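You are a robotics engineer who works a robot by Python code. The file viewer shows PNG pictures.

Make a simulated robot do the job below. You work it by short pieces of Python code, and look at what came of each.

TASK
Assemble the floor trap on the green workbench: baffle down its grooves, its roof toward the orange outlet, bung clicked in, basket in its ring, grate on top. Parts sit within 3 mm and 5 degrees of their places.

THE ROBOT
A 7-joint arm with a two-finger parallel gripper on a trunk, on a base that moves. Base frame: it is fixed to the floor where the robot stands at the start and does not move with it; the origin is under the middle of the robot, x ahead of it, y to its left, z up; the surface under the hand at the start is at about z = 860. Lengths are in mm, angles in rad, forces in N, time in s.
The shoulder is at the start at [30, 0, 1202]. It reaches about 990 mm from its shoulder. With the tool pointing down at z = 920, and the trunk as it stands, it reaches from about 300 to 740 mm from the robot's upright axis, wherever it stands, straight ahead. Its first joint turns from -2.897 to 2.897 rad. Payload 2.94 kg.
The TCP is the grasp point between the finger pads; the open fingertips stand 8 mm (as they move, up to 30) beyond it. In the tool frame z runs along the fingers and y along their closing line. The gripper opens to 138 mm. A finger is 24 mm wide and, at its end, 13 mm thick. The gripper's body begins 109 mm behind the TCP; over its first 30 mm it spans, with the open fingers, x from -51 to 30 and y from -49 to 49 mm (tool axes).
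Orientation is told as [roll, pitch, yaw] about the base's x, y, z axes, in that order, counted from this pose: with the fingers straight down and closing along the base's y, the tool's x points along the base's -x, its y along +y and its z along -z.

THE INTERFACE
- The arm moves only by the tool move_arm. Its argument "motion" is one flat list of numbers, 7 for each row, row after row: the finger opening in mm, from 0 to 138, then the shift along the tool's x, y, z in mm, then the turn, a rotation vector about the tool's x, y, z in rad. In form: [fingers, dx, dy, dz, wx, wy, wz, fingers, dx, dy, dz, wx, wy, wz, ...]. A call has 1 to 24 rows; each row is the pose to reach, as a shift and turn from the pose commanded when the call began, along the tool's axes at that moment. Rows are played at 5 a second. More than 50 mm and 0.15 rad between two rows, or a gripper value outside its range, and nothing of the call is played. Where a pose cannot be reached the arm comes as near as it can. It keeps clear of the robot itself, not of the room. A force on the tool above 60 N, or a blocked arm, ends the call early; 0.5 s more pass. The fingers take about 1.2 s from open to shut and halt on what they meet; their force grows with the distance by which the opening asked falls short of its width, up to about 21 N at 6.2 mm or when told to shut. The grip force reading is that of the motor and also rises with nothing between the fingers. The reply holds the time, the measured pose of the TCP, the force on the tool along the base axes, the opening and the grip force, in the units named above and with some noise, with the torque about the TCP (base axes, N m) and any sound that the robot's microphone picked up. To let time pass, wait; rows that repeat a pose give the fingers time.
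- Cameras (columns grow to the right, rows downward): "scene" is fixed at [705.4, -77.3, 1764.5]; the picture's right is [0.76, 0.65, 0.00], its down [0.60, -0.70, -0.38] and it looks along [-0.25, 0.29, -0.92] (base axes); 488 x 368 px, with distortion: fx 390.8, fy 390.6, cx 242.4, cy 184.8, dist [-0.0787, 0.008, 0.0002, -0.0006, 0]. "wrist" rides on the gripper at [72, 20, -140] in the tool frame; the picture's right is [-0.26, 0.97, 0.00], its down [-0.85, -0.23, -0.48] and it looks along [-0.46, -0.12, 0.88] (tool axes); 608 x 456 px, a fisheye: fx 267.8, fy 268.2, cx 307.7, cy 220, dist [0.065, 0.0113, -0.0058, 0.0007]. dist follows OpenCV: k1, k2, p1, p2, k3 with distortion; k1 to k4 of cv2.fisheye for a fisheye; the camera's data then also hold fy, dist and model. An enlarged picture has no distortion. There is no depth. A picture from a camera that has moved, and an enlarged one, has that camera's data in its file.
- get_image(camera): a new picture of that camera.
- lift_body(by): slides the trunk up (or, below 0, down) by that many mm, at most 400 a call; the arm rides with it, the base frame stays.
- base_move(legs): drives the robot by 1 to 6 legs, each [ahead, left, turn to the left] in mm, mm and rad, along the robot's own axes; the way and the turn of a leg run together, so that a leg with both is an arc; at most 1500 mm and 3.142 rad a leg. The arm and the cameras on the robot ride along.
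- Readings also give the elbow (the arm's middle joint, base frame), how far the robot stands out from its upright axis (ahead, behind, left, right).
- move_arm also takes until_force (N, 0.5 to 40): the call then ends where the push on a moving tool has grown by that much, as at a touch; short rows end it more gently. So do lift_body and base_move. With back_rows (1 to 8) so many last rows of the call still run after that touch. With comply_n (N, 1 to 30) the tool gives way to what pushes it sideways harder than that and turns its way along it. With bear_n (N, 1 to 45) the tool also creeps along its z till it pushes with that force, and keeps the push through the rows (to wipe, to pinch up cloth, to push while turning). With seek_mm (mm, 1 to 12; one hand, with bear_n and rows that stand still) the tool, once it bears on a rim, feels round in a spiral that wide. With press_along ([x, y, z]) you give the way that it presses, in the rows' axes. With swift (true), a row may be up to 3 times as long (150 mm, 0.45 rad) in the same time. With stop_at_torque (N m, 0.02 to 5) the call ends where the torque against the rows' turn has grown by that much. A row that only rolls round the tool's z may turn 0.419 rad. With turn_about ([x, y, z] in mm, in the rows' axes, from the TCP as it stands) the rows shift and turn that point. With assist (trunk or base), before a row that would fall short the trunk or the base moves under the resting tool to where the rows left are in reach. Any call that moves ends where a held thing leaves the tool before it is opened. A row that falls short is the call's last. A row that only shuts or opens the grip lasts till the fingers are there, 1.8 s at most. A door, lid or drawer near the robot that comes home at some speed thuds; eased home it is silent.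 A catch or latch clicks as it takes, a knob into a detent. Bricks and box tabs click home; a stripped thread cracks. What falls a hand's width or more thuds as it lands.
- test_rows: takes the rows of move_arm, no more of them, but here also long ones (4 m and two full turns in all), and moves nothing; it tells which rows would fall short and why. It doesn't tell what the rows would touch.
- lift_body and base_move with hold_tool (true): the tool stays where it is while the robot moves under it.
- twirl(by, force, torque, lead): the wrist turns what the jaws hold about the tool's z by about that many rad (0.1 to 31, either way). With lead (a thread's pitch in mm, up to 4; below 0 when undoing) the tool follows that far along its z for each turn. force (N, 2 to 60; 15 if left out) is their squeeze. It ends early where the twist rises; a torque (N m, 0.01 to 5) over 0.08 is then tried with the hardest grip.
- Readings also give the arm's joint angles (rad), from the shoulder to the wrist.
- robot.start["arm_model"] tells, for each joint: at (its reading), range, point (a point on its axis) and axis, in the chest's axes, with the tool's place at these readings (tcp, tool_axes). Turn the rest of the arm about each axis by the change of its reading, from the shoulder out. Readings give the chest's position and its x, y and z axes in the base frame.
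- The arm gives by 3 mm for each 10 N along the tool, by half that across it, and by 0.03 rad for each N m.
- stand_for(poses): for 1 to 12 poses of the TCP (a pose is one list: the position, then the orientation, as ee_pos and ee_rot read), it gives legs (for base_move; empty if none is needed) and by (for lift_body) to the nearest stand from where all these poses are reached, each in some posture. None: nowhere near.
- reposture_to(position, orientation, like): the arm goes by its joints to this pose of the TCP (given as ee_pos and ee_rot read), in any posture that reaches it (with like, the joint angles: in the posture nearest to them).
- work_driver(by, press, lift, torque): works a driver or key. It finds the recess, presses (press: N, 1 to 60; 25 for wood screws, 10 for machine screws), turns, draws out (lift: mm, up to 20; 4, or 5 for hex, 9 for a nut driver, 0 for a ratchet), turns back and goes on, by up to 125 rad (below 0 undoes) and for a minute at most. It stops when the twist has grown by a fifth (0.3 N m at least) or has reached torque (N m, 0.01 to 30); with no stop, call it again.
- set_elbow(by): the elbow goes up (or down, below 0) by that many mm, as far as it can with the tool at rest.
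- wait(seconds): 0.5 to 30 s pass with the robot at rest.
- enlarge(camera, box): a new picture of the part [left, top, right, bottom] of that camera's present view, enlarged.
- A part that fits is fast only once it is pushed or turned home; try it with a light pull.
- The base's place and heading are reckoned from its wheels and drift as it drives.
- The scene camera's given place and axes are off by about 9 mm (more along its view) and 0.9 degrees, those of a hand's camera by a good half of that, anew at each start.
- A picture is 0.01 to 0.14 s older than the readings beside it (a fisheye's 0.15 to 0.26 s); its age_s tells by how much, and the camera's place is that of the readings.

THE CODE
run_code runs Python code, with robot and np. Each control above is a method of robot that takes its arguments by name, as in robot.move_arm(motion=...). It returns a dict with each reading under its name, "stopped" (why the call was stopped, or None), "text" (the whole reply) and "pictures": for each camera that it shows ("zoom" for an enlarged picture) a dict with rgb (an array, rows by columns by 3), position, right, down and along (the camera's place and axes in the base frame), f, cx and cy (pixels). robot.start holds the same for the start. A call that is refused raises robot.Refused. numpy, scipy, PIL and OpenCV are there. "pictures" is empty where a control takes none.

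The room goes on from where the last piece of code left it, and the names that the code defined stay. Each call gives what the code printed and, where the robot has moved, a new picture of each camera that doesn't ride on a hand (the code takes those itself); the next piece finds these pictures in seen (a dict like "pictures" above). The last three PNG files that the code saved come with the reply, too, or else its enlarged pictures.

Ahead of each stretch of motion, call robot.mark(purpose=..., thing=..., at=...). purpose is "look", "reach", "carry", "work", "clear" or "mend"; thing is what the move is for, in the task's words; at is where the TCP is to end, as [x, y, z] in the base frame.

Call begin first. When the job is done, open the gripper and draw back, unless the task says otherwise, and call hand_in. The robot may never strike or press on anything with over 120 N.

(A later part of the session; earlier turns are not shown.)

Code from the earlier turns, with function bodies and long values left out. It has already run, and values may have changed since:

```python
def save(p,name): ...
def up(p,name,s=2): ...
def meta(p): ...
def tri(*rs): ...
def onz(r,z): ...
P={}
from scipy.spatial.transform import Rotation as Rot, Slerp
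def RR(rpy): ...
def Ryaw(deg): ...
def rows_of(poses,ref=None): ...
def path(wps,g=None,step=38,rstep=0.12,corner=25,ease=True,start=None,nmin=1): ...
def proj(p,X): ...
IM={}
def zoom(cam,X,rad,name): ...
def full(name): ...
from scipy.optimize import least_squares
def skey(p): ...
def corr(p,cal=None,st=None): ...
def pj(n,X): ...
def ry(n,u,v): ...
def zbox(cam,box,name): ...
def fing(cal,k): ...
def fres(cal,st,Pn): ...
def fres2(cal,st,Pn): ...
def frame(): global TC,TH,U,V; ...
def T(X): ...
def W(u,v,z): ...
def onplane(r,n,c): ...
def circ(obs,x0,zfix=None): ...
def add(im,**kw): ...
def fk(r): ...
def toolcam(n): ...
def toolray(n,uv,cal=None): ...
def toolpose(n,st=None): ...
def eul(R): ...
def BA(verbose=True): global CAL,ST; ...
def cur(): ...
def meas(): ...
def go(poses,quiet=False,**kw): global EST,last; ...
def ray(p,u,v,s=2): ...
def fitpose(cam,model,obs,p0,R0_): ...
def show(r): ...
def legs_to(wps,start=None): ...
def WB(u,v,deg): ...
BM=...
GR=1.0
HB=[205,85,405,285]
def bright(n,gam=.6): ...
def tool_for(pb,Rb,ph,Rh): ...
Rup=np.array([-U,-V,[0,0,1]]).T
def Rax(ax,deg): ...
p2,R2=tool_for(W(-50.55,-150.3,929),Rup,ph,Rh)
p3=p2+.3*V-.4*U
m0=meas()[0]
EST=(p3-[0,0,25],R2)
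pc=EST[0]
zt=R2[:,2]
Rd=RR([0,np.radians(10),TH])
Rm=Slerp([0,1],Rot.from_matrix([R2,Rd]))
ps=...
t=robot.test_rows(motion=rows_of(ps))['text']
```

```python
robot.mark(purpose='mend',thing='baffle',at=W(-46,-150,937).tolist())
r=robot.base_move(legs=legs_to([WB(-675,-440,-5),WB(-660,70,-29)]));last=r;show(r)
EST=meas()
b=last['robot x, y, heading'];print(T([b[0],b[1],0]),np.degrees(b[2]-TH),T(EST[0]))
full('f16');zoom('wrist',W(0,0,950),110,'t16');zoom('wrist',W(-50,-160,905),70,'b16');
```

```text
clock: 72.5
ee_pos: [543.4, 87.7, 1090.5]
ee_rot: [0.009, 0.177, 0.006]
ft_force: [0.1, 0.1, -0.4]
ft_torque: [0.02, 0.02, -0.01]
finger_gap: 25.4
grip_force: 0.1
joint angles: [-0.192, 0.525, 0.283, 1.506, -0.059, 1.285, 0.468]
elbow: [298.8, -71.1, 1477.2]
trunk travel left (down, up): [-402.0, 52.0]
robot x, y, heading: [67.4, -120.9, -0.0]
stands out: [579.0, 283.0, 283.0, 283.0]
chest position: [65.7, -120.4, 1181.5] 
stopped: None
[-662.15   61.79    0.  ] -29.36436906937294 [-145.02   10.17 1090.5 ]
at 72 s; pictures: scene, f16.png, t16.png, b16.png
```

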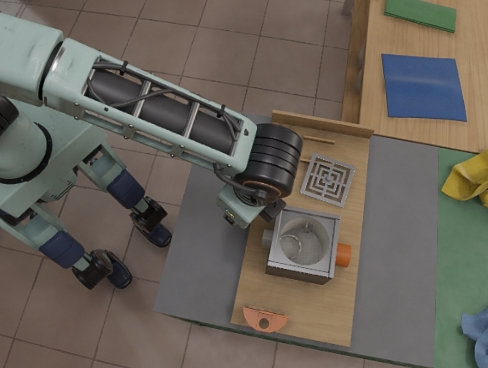

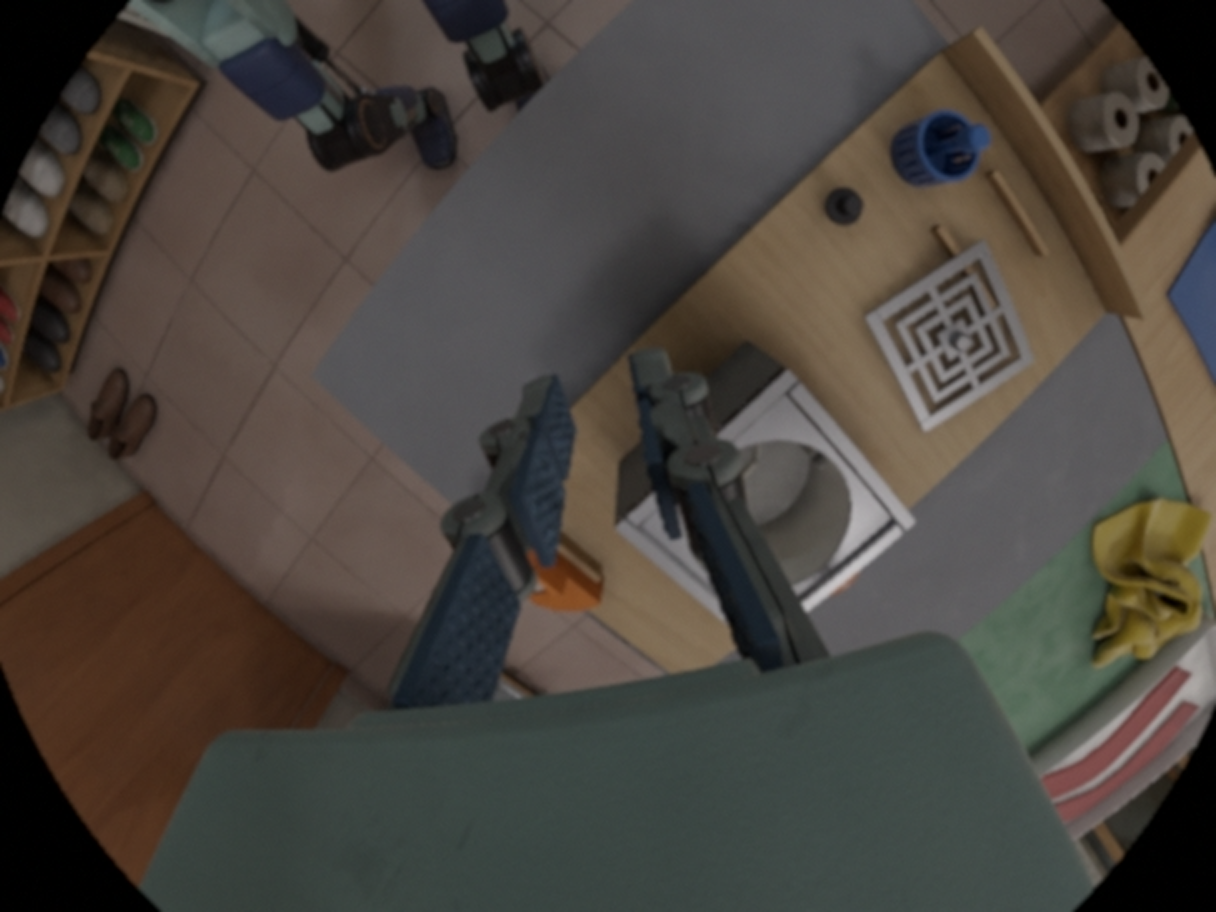

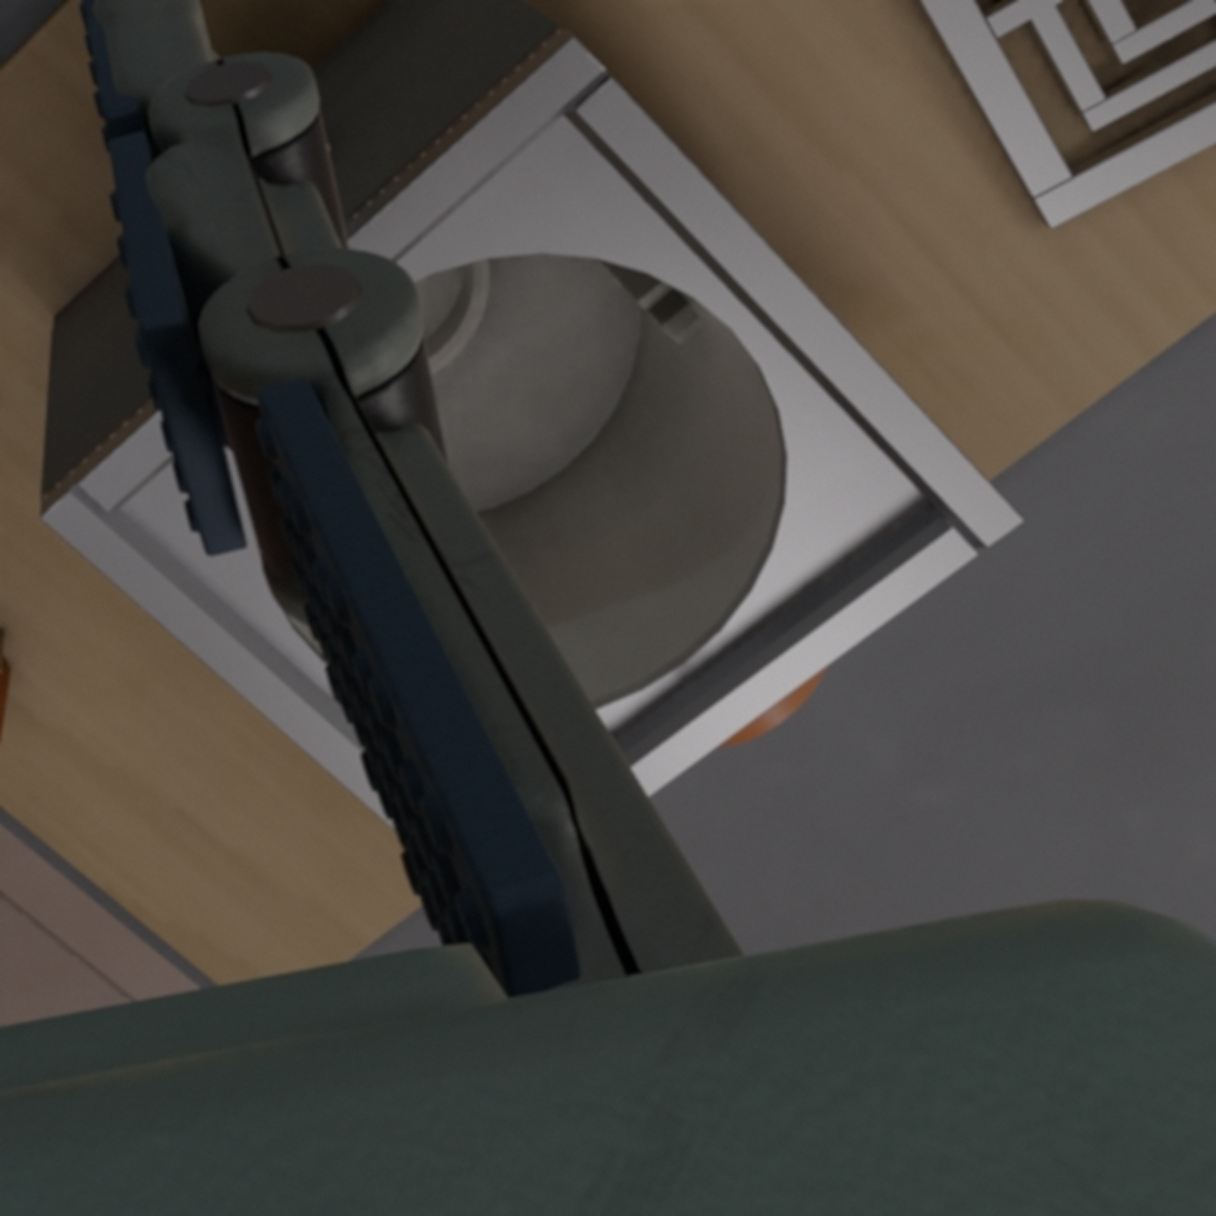

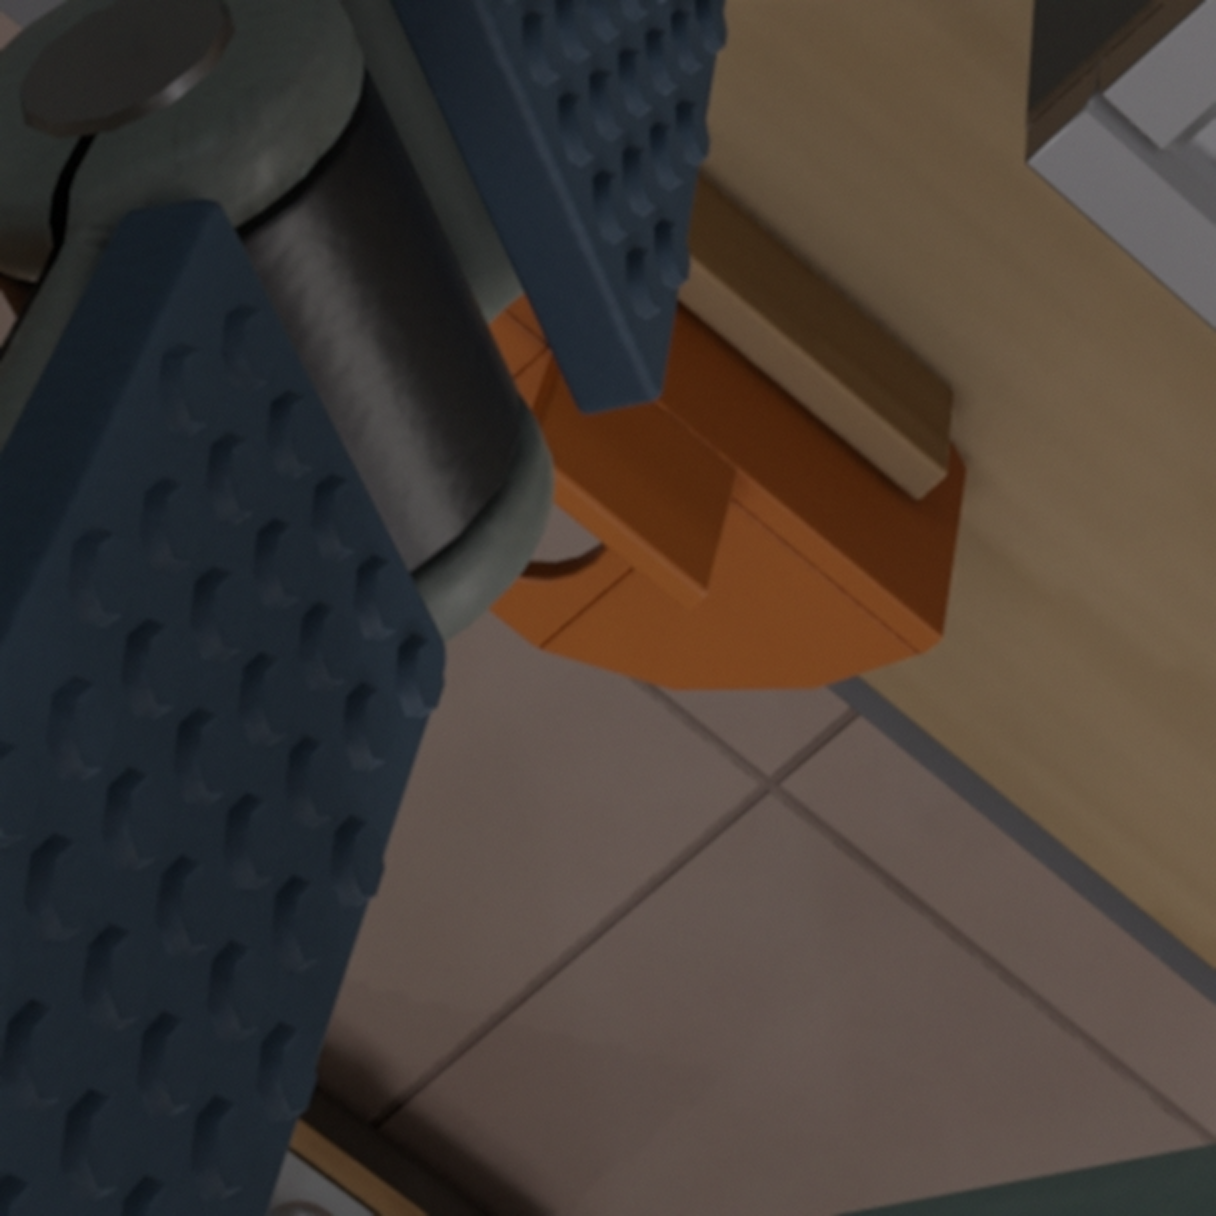

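```python
DR=(np.zeros(3),np.eye(3))  # bench frame <- odometry
def meas():
    return DR[0]+DR[1]@np.array(last['ee_pos'],float),DR[1]@RR(last['ee_rot'])
def odo(X): return DR[1].T@(np.array(X,float)-DR[0])
def camat(n,p,R):
    q=corr(toolcam(n),None,{});q['position']=p+R@q['position']
    for k in('right','down','along'):q[k]=R@q[k]
    return q
def loc(obs,sp=(.8,.8,.8),sr=(.002,.002,.002)):
    n0=list(obs)[0];p0,Rr=toolpose(n0,{});p0,Rr=DR[0]+DR[1]@p0,DR[1]@Rr
    def f(x):
        p,R=p0+x[:3],Rot.from_rotvec(x[3:]).as_matrix()@Rr
        r=[((proj(camat(i,p,R),np.array([P[n] for n in o]))+.5)*2-.5-np.array(list(o.values()))).ravel()/1.3 for i,o in obs.items()]
        return np.concatenate(r+[x[:3]/sp,x[3:]/sr])
    s=least_squares(f,np.zeros(6),x_scale='jac');print('loc',s.x[:3],s.x[3:]*1000,'res',(s.fun[:-6]*1.3).round(1))
    p,R=p0+s.x[:3],Rot.from_rotvec(s.x[3:]).as_matrix()@Rr;print('tool T',T(p),np.degrees(eul(R)));return p,R
L=loc({'t16':dict(A=(574,38),B=(1024,520),Db=(55,316),g3=(1054,228)),'b16':dict(D=(1030,163))},sp=(30,30,.8),sr=(.002,.002,.03))
p0,Rr=toolpose('t16',{});dy=Rot.from_matrix(L[1]@Rr.T).as_rotvec()[2];Rz_=Rax([0,0,1],np.degrees(dy));t_=L[0]-Rz_@p0;t_[2]=0;DR=(t_,Rz_);EST=L
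print(T(meas()[0]))
for n,uv in dict(pRb=(165,253),r6=(163,279),pLb=(835,394),r5=(830,421),r4=(395,330),r1=(595,372),tRb=(408,301),tLf=(601,368)).items(): x=T(onz(ry('s15',*uv),903.3+BM[n][2]));print(n,x)
_zoom=zoom
def zoom(cam,X,rad,name): return _zoom(cam,odo(X) if cam=='wrist' else X,rad,name)
def mark(purpose,thing,X): robot.mark(purpose=purpose,thing=thing,at=[float(v) for v in odo(X)])
Rd=RR([0,np.radians(10),TH]);Rd2=Rax([0,0,1],90)@Rd
gq=W(-50.2,-150.3,908)-29.5*Rd[:,2]
print(robot.test_rows(motion=rows_of([(gq+[0,0,80],Rd,20),(gq,Rd,20),(gq+[0,0,120],Rd,1),(W(9.7,5,1060),Rd2,1),(W(9.7,5,960),Rd2,1)]))['text'])
```

```text
loc [12.85  0.22  0.33] [ -1.34  -1.03 -22.69] res [ 0.1  0.7  1.9 -0.   0.2  1.1 -1.5 -0.2 -0.5 -0.7]
tool T [-134.06    3.36 1091.38] [ 0.35 10.14 -1.09]
[-133.69    4.06 1090.5 ]
pRb [ -99.74 -150.04  903.3 ]
r6 [ -99.32 -153.61  903.3 ]
pLb [  -2.09 -150.26  903.3 ]
r5 [  -2.23 -154.01  903.3 ]
r4 [ -65.3  -153.96  903.3 ]
r1 [ -36.21 -154.01  903.3 ]
tRb [ -64.76 -151.45  927.3 ]
tLf [ -36.84 -154.95  927.3 ]
every row is in reach
at 72 s; pictures: scene
```

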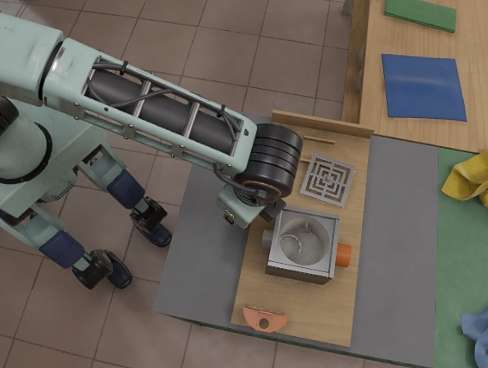

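```python
gq=W(-51.8,-150.4,908.3)-29.5*Rd[:,2]
mark('reach','baffle',gq)
r=go(path([(gq+[0,0,100]-6*U,Rd,24),(gq+[0,0,34],Rd,24)],g=24,step=32))
zoom('wrist',W(-50,-130,905),85,'b17');
```

```text
clock: 74.7
ee_pos: [697.0, -1.0, 971.1]
ee_rot: [0.006, 0.173, 0.537]
ft_force: [0.0, -0.3, 0.0]
ft_torque: [-0.03, -0.02, 0.0]
finger_gap: 25.4
grip_force: 0.1
joint angles: [-0.094, 1.021, 0.269, 0.967, -0.278, 1.353, -0.192]
joints allow a turn about the tool's z of: [3.491, -2.967] 
stopped: None T meas [ -46.81 -150.58  971.1 ] T est [ -46.68 -150.4   971.35]
at 75 s; pictures: scene, b17.png
```

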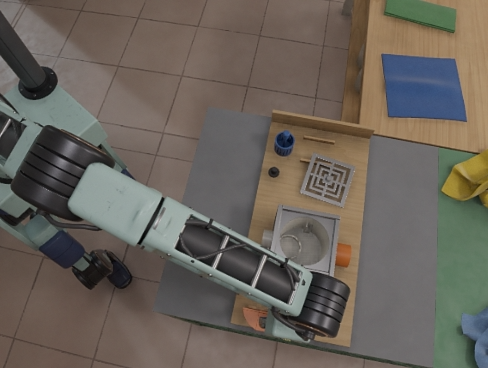

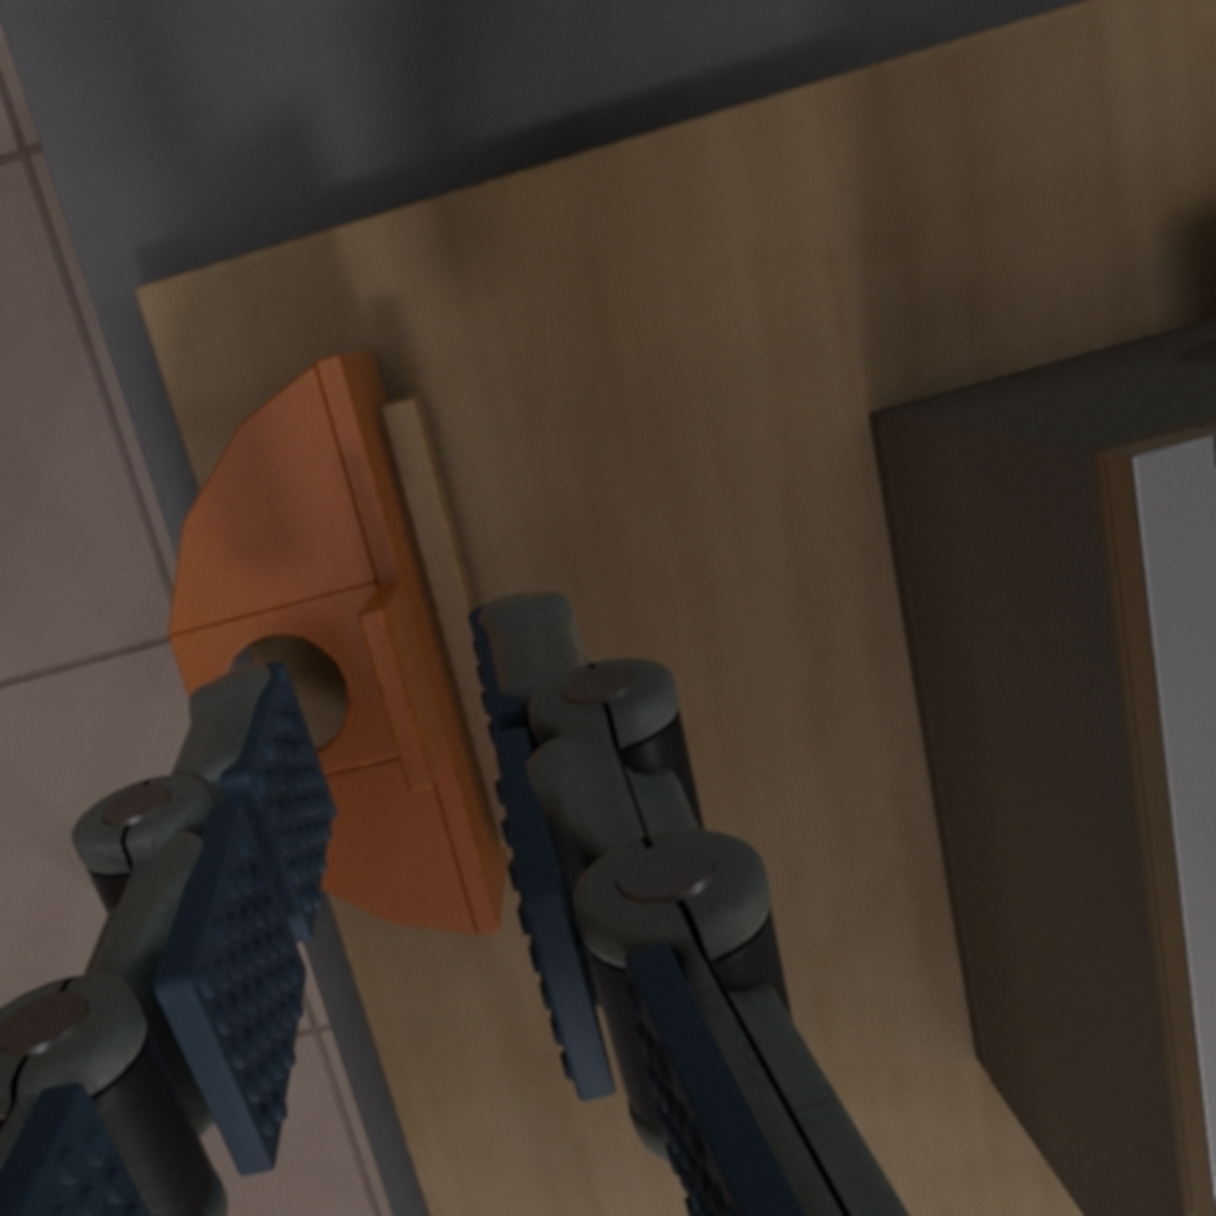

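```python
P['Cb']=np.r_[P['C'][:2],P['Db'][2]];P['o3']=W(-90.3,-141.85,885.3)
P['q6']=W(-99.32,-153.7,903.3);P['q5']=W(-2.3,-154.0,903.3);P['q4']=W(-65.3,-153.96,903.3)
L=loc({'b17':dict(Db=(871,414),D=(1133,458),Cb=(977,1058),o3=(415,398),q6=(317,364),q5=(477,935),q4=(377,582))},sp=(2,2,.8),sr=(.002,.002,.005))
d=L[0]-EST[0];print(d)
if np.linalg.norm(d)<4:
    EST=L;mark('reach','baffle',gq)
    ps=path([(gq+[0,0,22],Rd,20),(gq,Rd,18)],g=22,step=12,corner=8)
    r=go(ps+[(gq,Rd,GR)])
    zbox('wrist',HB,'h6');bright('h6')
    if not r['stopped'] and 2<r['finger_gap']<6:
        mark('carry','baffle',W(9.7,4,968))
        r=go([(gq+[0,0,z],Rd,GR) for z in (4,12,22,30,35)])
        zbox('wrist',HB,'h7');bright('h7')
```

```text
loc [ 1.05 -0.2  -0.2 ] [0.76 1.31 1.6 ] res [-0.8 -0.5 -0.6  1.2  1.   0.8 -1.  -0.2  0.  -0.9  1.3 -0.2  0.6 -0.7]
tool T [ -47.17 -151.59  972.09] [ 0.17 10.08 29.43]
[ 0.15 -1.28  0.74]
clock: 76.6
ee_pos: [697.2, 1.4, 935.5]
ee_rot: [-0.005, 0.171, 0.533]
ft_force: [0.3, 0.4, 0.9]
ft_torque: [0.0, -0.01, 0.0]
finger_gap: 4.0
grip_force: 18.7
joint angles: [-0.103, 1.063, 0.257, 0.988, -0.288, 1.285, -0.178]
joints allow a turn about the tool's z of: [3.491, -3.142] 
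stopped: None T meas [ -45.41 -148.61  935.5 ] T est [ -46.68 -150.4   937.35]
clock: 77.9
ee_pos: [697.9, 0.6, 971.3]
ee_rot: [-0.005, 0.171, 0.533]
ft_force: [-0.1, -0.5, -0.7]
ft_torque: [0.01, -0.01, -0.02]
finger_gap: 4.0
grip_force: 19.1
joint angles: [-0.103, 1.018, 0.26, 0.974, -0.278, 1.342, -0.187]
joints allow a turn about the tool's z of: [3.491, -2.967] 
stopped: None T meas [ -45.22 -149.66  971.3 ] T est [ -46.68 -150.4   972.35]
at 78 s; pictures: scene, h6.png, h7.png
```

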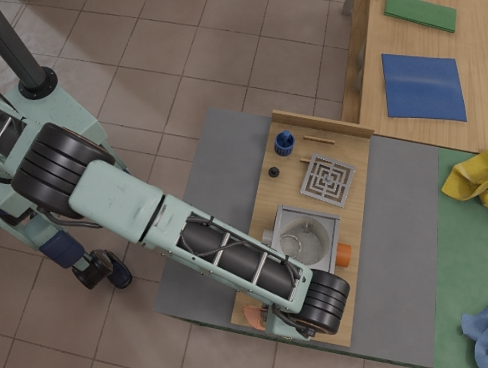

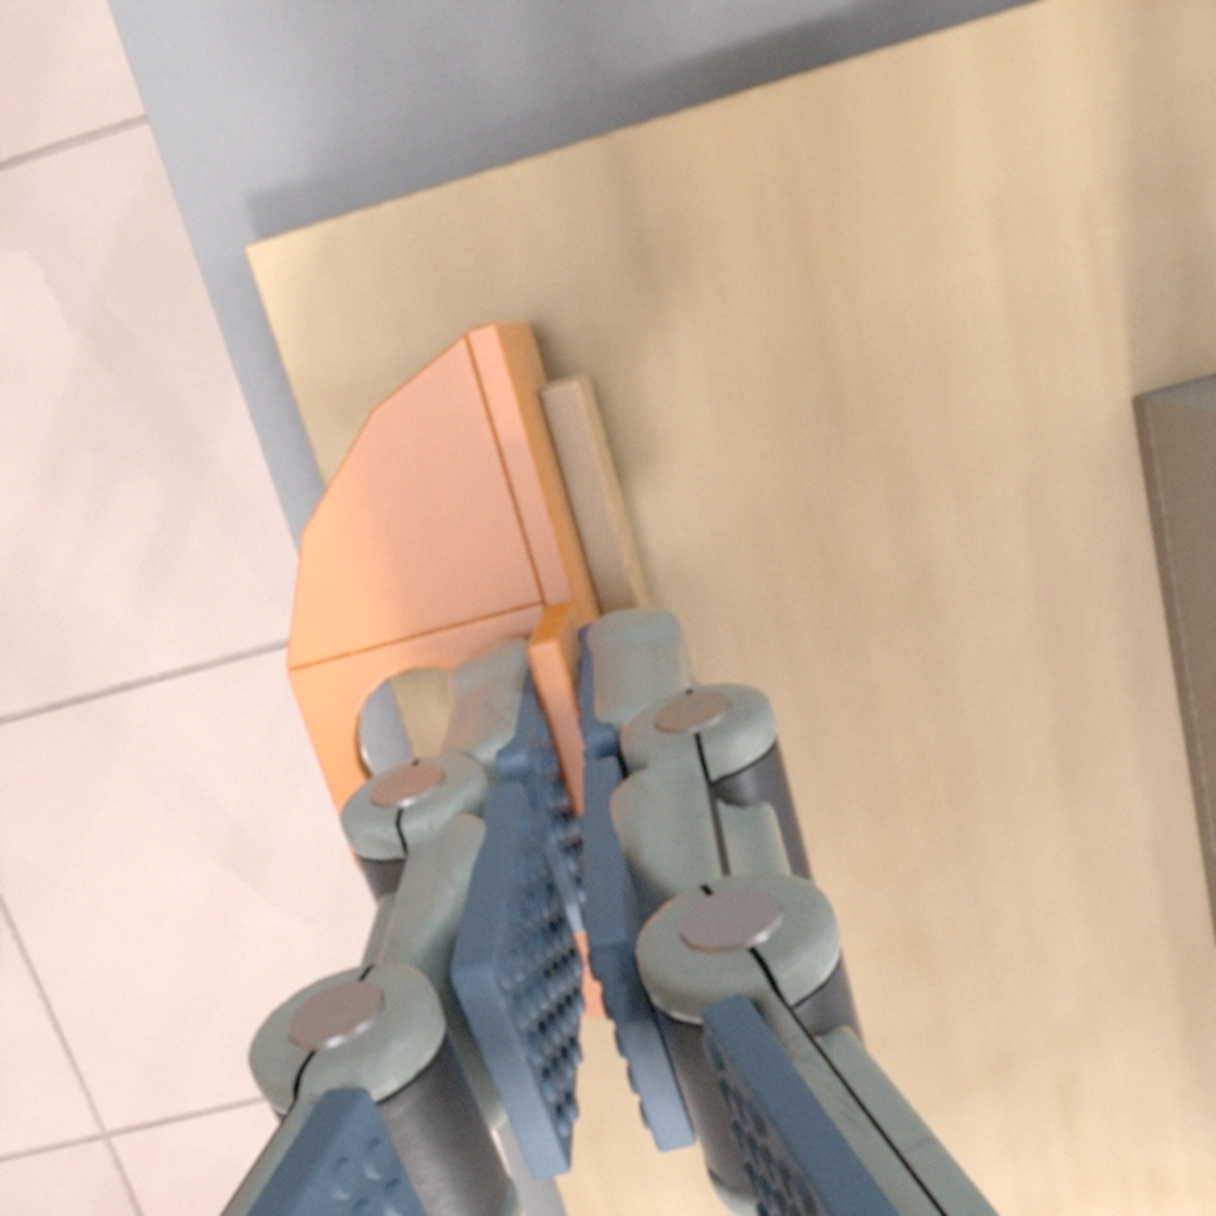

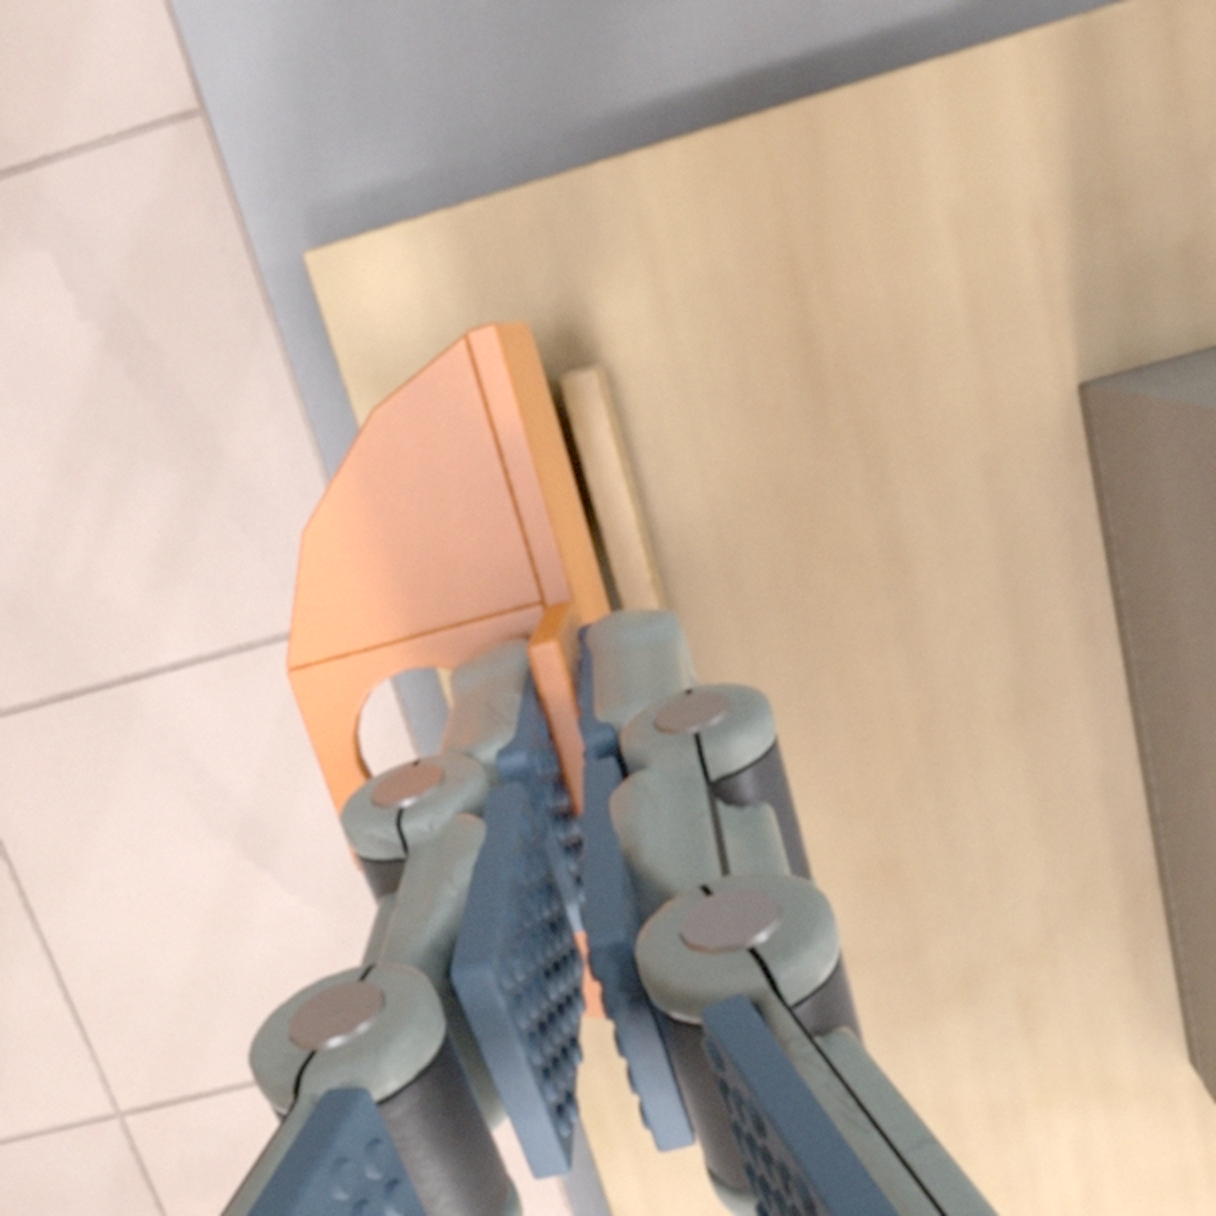

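```python
def fitp(cams,model,p0,Rr,sp=(2,2,1),sr=(.05,.01,.02)):
    def f(x):
        R=Rot.from_rotvec(x[3:]).as_matrix()@Rr
        r=[((proj(c,p0+x[:3]+np.array([model[n] for n in o])@R.T)+.5)*2-.5-np.array(list(o.values()))).ravel()/1.5 for c,o in cams]
        return np.concatenate(r+[x[:3]/sp,x[3:]/sr])
    s=least_squares(f,np.zeros(6),x_scale='jac');print('fit',s.x[:3],np.degrees(s.x[3:]),'res',(s.fun[:-6]*1.5).round(1))
    return p0+s.x[:3],Rot.from_rotvec(s.x[3:]).as_matrix()@Rr
ph0,Rh0=Rd.T@(W(-50.8,-150.4,903.5)-gq),Rd.T@Rup
ph,Rh=fitp([(corr(toolcam('h7'),None,{}),dict(r6=(466,336),pRb=(495,324),bRk=(528,323),r4=(543,603),r3=(288,669),tRf=(530,646),tRb=(559,639)))],BM,ph0,Rh0)
print(ph)
Rfin=np.array([-V,U,[0,0,1]]).T
pe,Re=tool_for(W(9.7,0,1017),Rfin,ph,Rh);print(T(pe),np.degrees(eul(Re)))
Rm=Slerp([0,1],Rot.from_matrix([Rd,Re]))
ps=path([(W(-45,-146,1060),Rm(.27).as_matrix(),GR),(W(5,-8,1068),Rm(.95).as_matrix(),GR),(pe,Re,GR)],g=GR,step=22,rstep=.085,corner=22)
t=robot.test_rows(motion=rows_of(ps))['text'];print(len(ps),t)
if t.startswith('every'):
    mark('carry','baffle',pe-[0,0,82]);r=go(ps)
    full('f18');zoom('wrist',W(0,0,972),100,'t18');zbox('scene',[262,200,344,288],'s18')
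```

```text
fit [ 0.87 -0.27 -0.4 ] [-0.36  0.39 -0.01] res [-0.2 -0.9  1.7  1.1 -0.9  0.5  0.8 -1.6  0.   0.8 -0.5  0.3 -0.9 -0.2]
[-0.95 -0.27 33.65]
[   9.22    4.68 1050.34] [ -0.36   9.61 119.36]
20 every row is in reach
clock: 82.4
ee_pos: [666.2, 164.0, 1049.4]
ee_rot: [-0.007, 0.174, 2.105]
ft_force: [-0.3, -0.8, -0.6]
ft_torque: [-0.02, 0.0, -0.02]
finger_gap: 4.0
grip_force: 18.7
joint angles: [-0.269, 0.897, 0.545, 1.059, -0.611, 1.325, -1.3]
joints allow a turn about the tool's z of: [4.712, -1.745] 
stopped: None T meas [  10.85    7.06 1049.4 ] T est [   9.22    4.68 1050.34]
at 82 s; pictures: scene, f18.png, t18.png, s18.png
```

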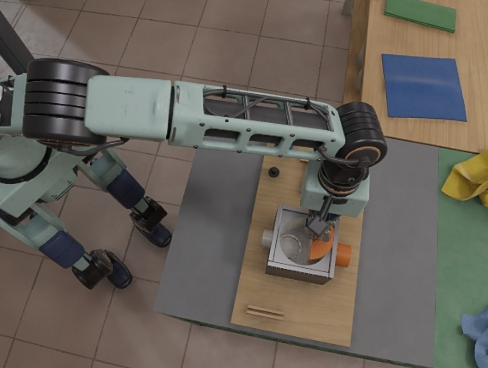

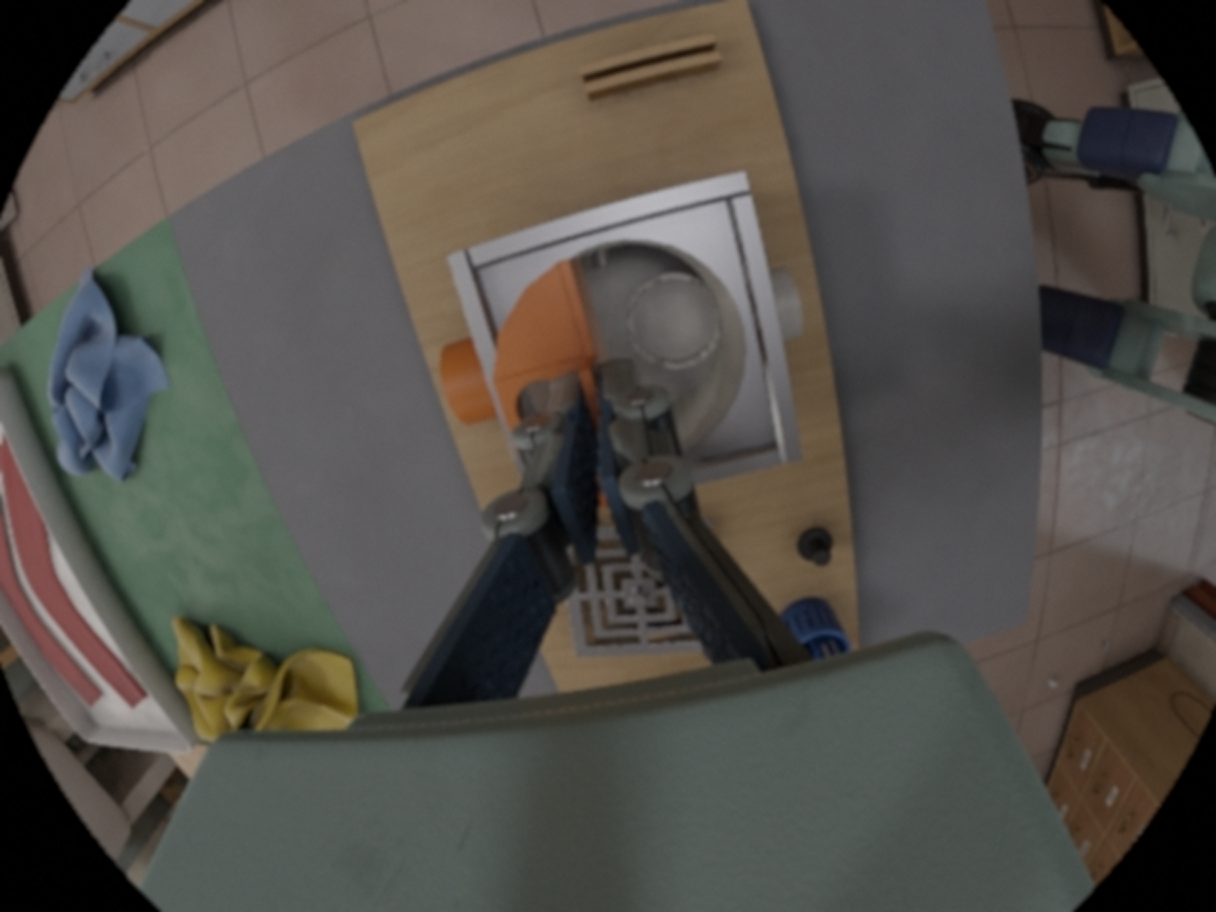

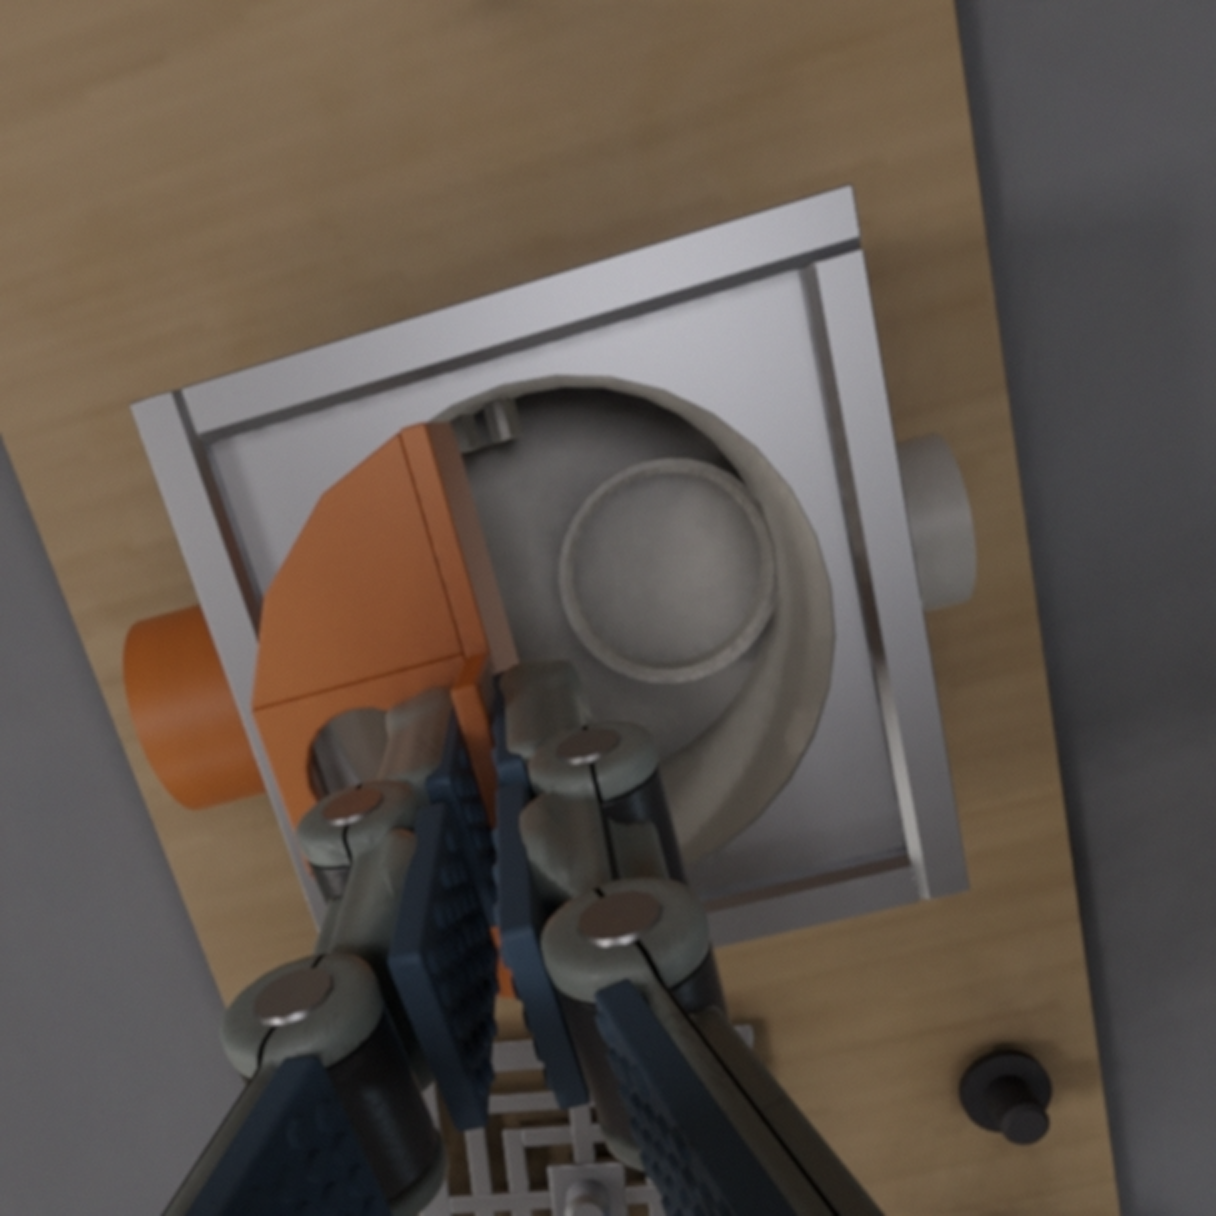

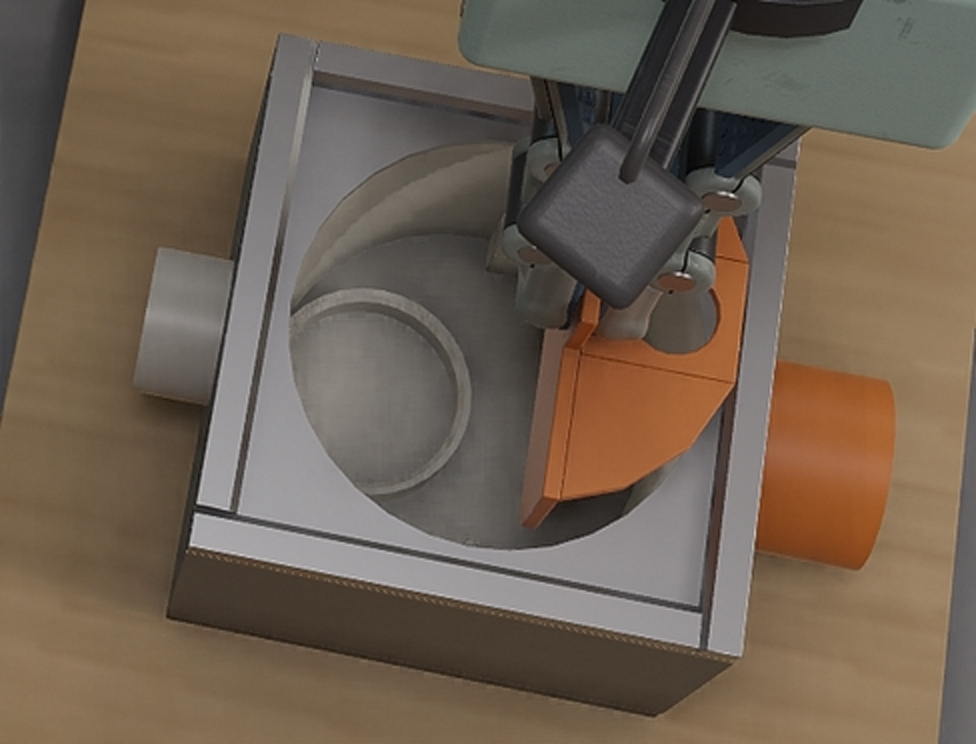

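```python
L=loc({'t18':dict(C=(131,405),D=(852,185),A=(970,890),bung=(1025,1124))},sp=(2,2,.8),sr=(.002,.002,.004))
pb,Rb_=L[0]+L[1]@ph,L[1]@Rh;print(T(pb),np.degrees(Rot.from_matrix(Rb_@Rfin.T).as_rotvec()))
pb,Rb_=fitp([(camat('t18',*L),dict(r6=(401,432),pRb=(424,423),bRk=(452,423),r4=(466,655),r3=(253,709),tRf=(453,689),tRb=(477,685))),
 (corr(IM['s18']),dict(r6=(560,501),pRb=(543,497),bRk=(521,523),r4=(581,353),r3=(733,381),r2=(748,262)))],BM,pb,Rb_,sp=(2,2,2),sr=(.02,.02,.02))
rv=np.degrees(Rot.from_matrix(Rb_@Rfin.T).as_rotvec());print(T(pb),rv@U,rv@V,rv[2])
for x in (-46,46): print(T(pb+Rb_@[x,0,-38]))
for n,uv in dict(Lin=(551,647),Rin=(535,730),b0=(163,467),b1=(152,547),Lt=(604,627),Rt=(566,790)).items(): print('far',n,T(onplane(ry('gr2',*uv),V,W(0,42.3,0))))
for n,uv in dict(Lin=(535,727),Rin=(560,779),b0=(536,598),b1=(560,645)).items(): print('near',n,T(onplane(ry('gr1',*uv),V,W(0,-42.3,0))))
```

```text
loc [ 1.8  -1.17 -0.95] [0.84 0.81 2.  ] res [ 0.5  0.4  0.2 -0.  -1.4 -1.4  0.8  1. ]
tool T [  10.72    6.07 1049.08] [ -0.5    9.82 119.34]
[  11.28    1.27 1015.76] [-0.11 -0.23  0.01]
fit [-0.18 -0.17  1.28] [0.37 0.26 0.16] res [-1.1 -0.1  1.6  0.5 -0.5  0.9 -0.7 -1.2 -0.7  2.4 -0.1  1.1 -0.3 -1.2  0.2 -1.9 -0.5 -0.8 -1.4  1.3 -1.8  1.3  0.6  2.4 -0.7 -0.3]
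[  11.04    1.22 1017.03] 0.25058894968563244 -0.10133923752236418 0.16505528059983976
[ 10.98  47.38 979.23]
[ 11.24 -44.62 978.83]
far Lin [  7.38  42.3  924.87]
far Rin [ 12.67  42.3  924.9 ]
far b0 [  7.18  42.3  895.07]
far b1 [ 12.77  42.3  895.09]
far Lt [  4.87  42.3  927.88]
far Rt [ 15.31  42.3  927.6 ]
near Lin [  6.84 -42.3  925.93]
near Rin [ 11.71 -42.3  926.71]
near b0 [  7.11 -42.3  897.16]
near b1 [ 12.11 -42.3  897.16]
at 82 s; pictures: none, as the robot has not moved
```

```python
EST=tool_for(W(11.1,1.25,1016.5),Rax([0,0,1],.12)@Rfin,ph,Rh)
zs=[1013,1008,1003,998,990,982,974,969,965,961,956,950,944,940,937,935,933.5,932,930.5]
ps=[tool_for(W(9.8,0,z),Rfin,ph,Rh)+(GR,) for z in zs]
mark('carry','baffle',ps[-3][0]);m0=meas()[0]
r=go(ps,until_force=5)
print('baffle',T(meas()[0]+meas()[1]@ph))
zoom('wrist',W(0,0,960),90,'t19');zbox('scene',[262,200,344,288],'s19');
```

```text
clock: 87.4
ee_pos: [666.2, 162.0, 965.9]
ee_rot: [-0.007, 0.172, 2.103]
ft_force: [1.1, -0.3, 1.0]
ft_torque: [0.01, -0.03, -0.01]
finger_gap: 4.0
grip_force: 18.9
joint angles: [-0.269, 0.979, 0.503, 1.147, -0.644, 1.162, -1.246]
joints allow a turn about the tool's z of: [4.887, -1.92]
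stopped in row 19: the force on the tool changed by as much as was asked; the commanded pose now lies on the row's line, as far along as the tool got 
stopped: stopped in row 19: the force on the tool changed by as much as was asked; the commanded pose now lies on the row's line, as far along as the tool got T meas [  9.83   5.34 965.9 ] T est [  9.83   5.34 965.9 ]
baffle [ 10.32   0.52 932.58]
at 87 s; pictures: scene, t19.png, s19.png
```

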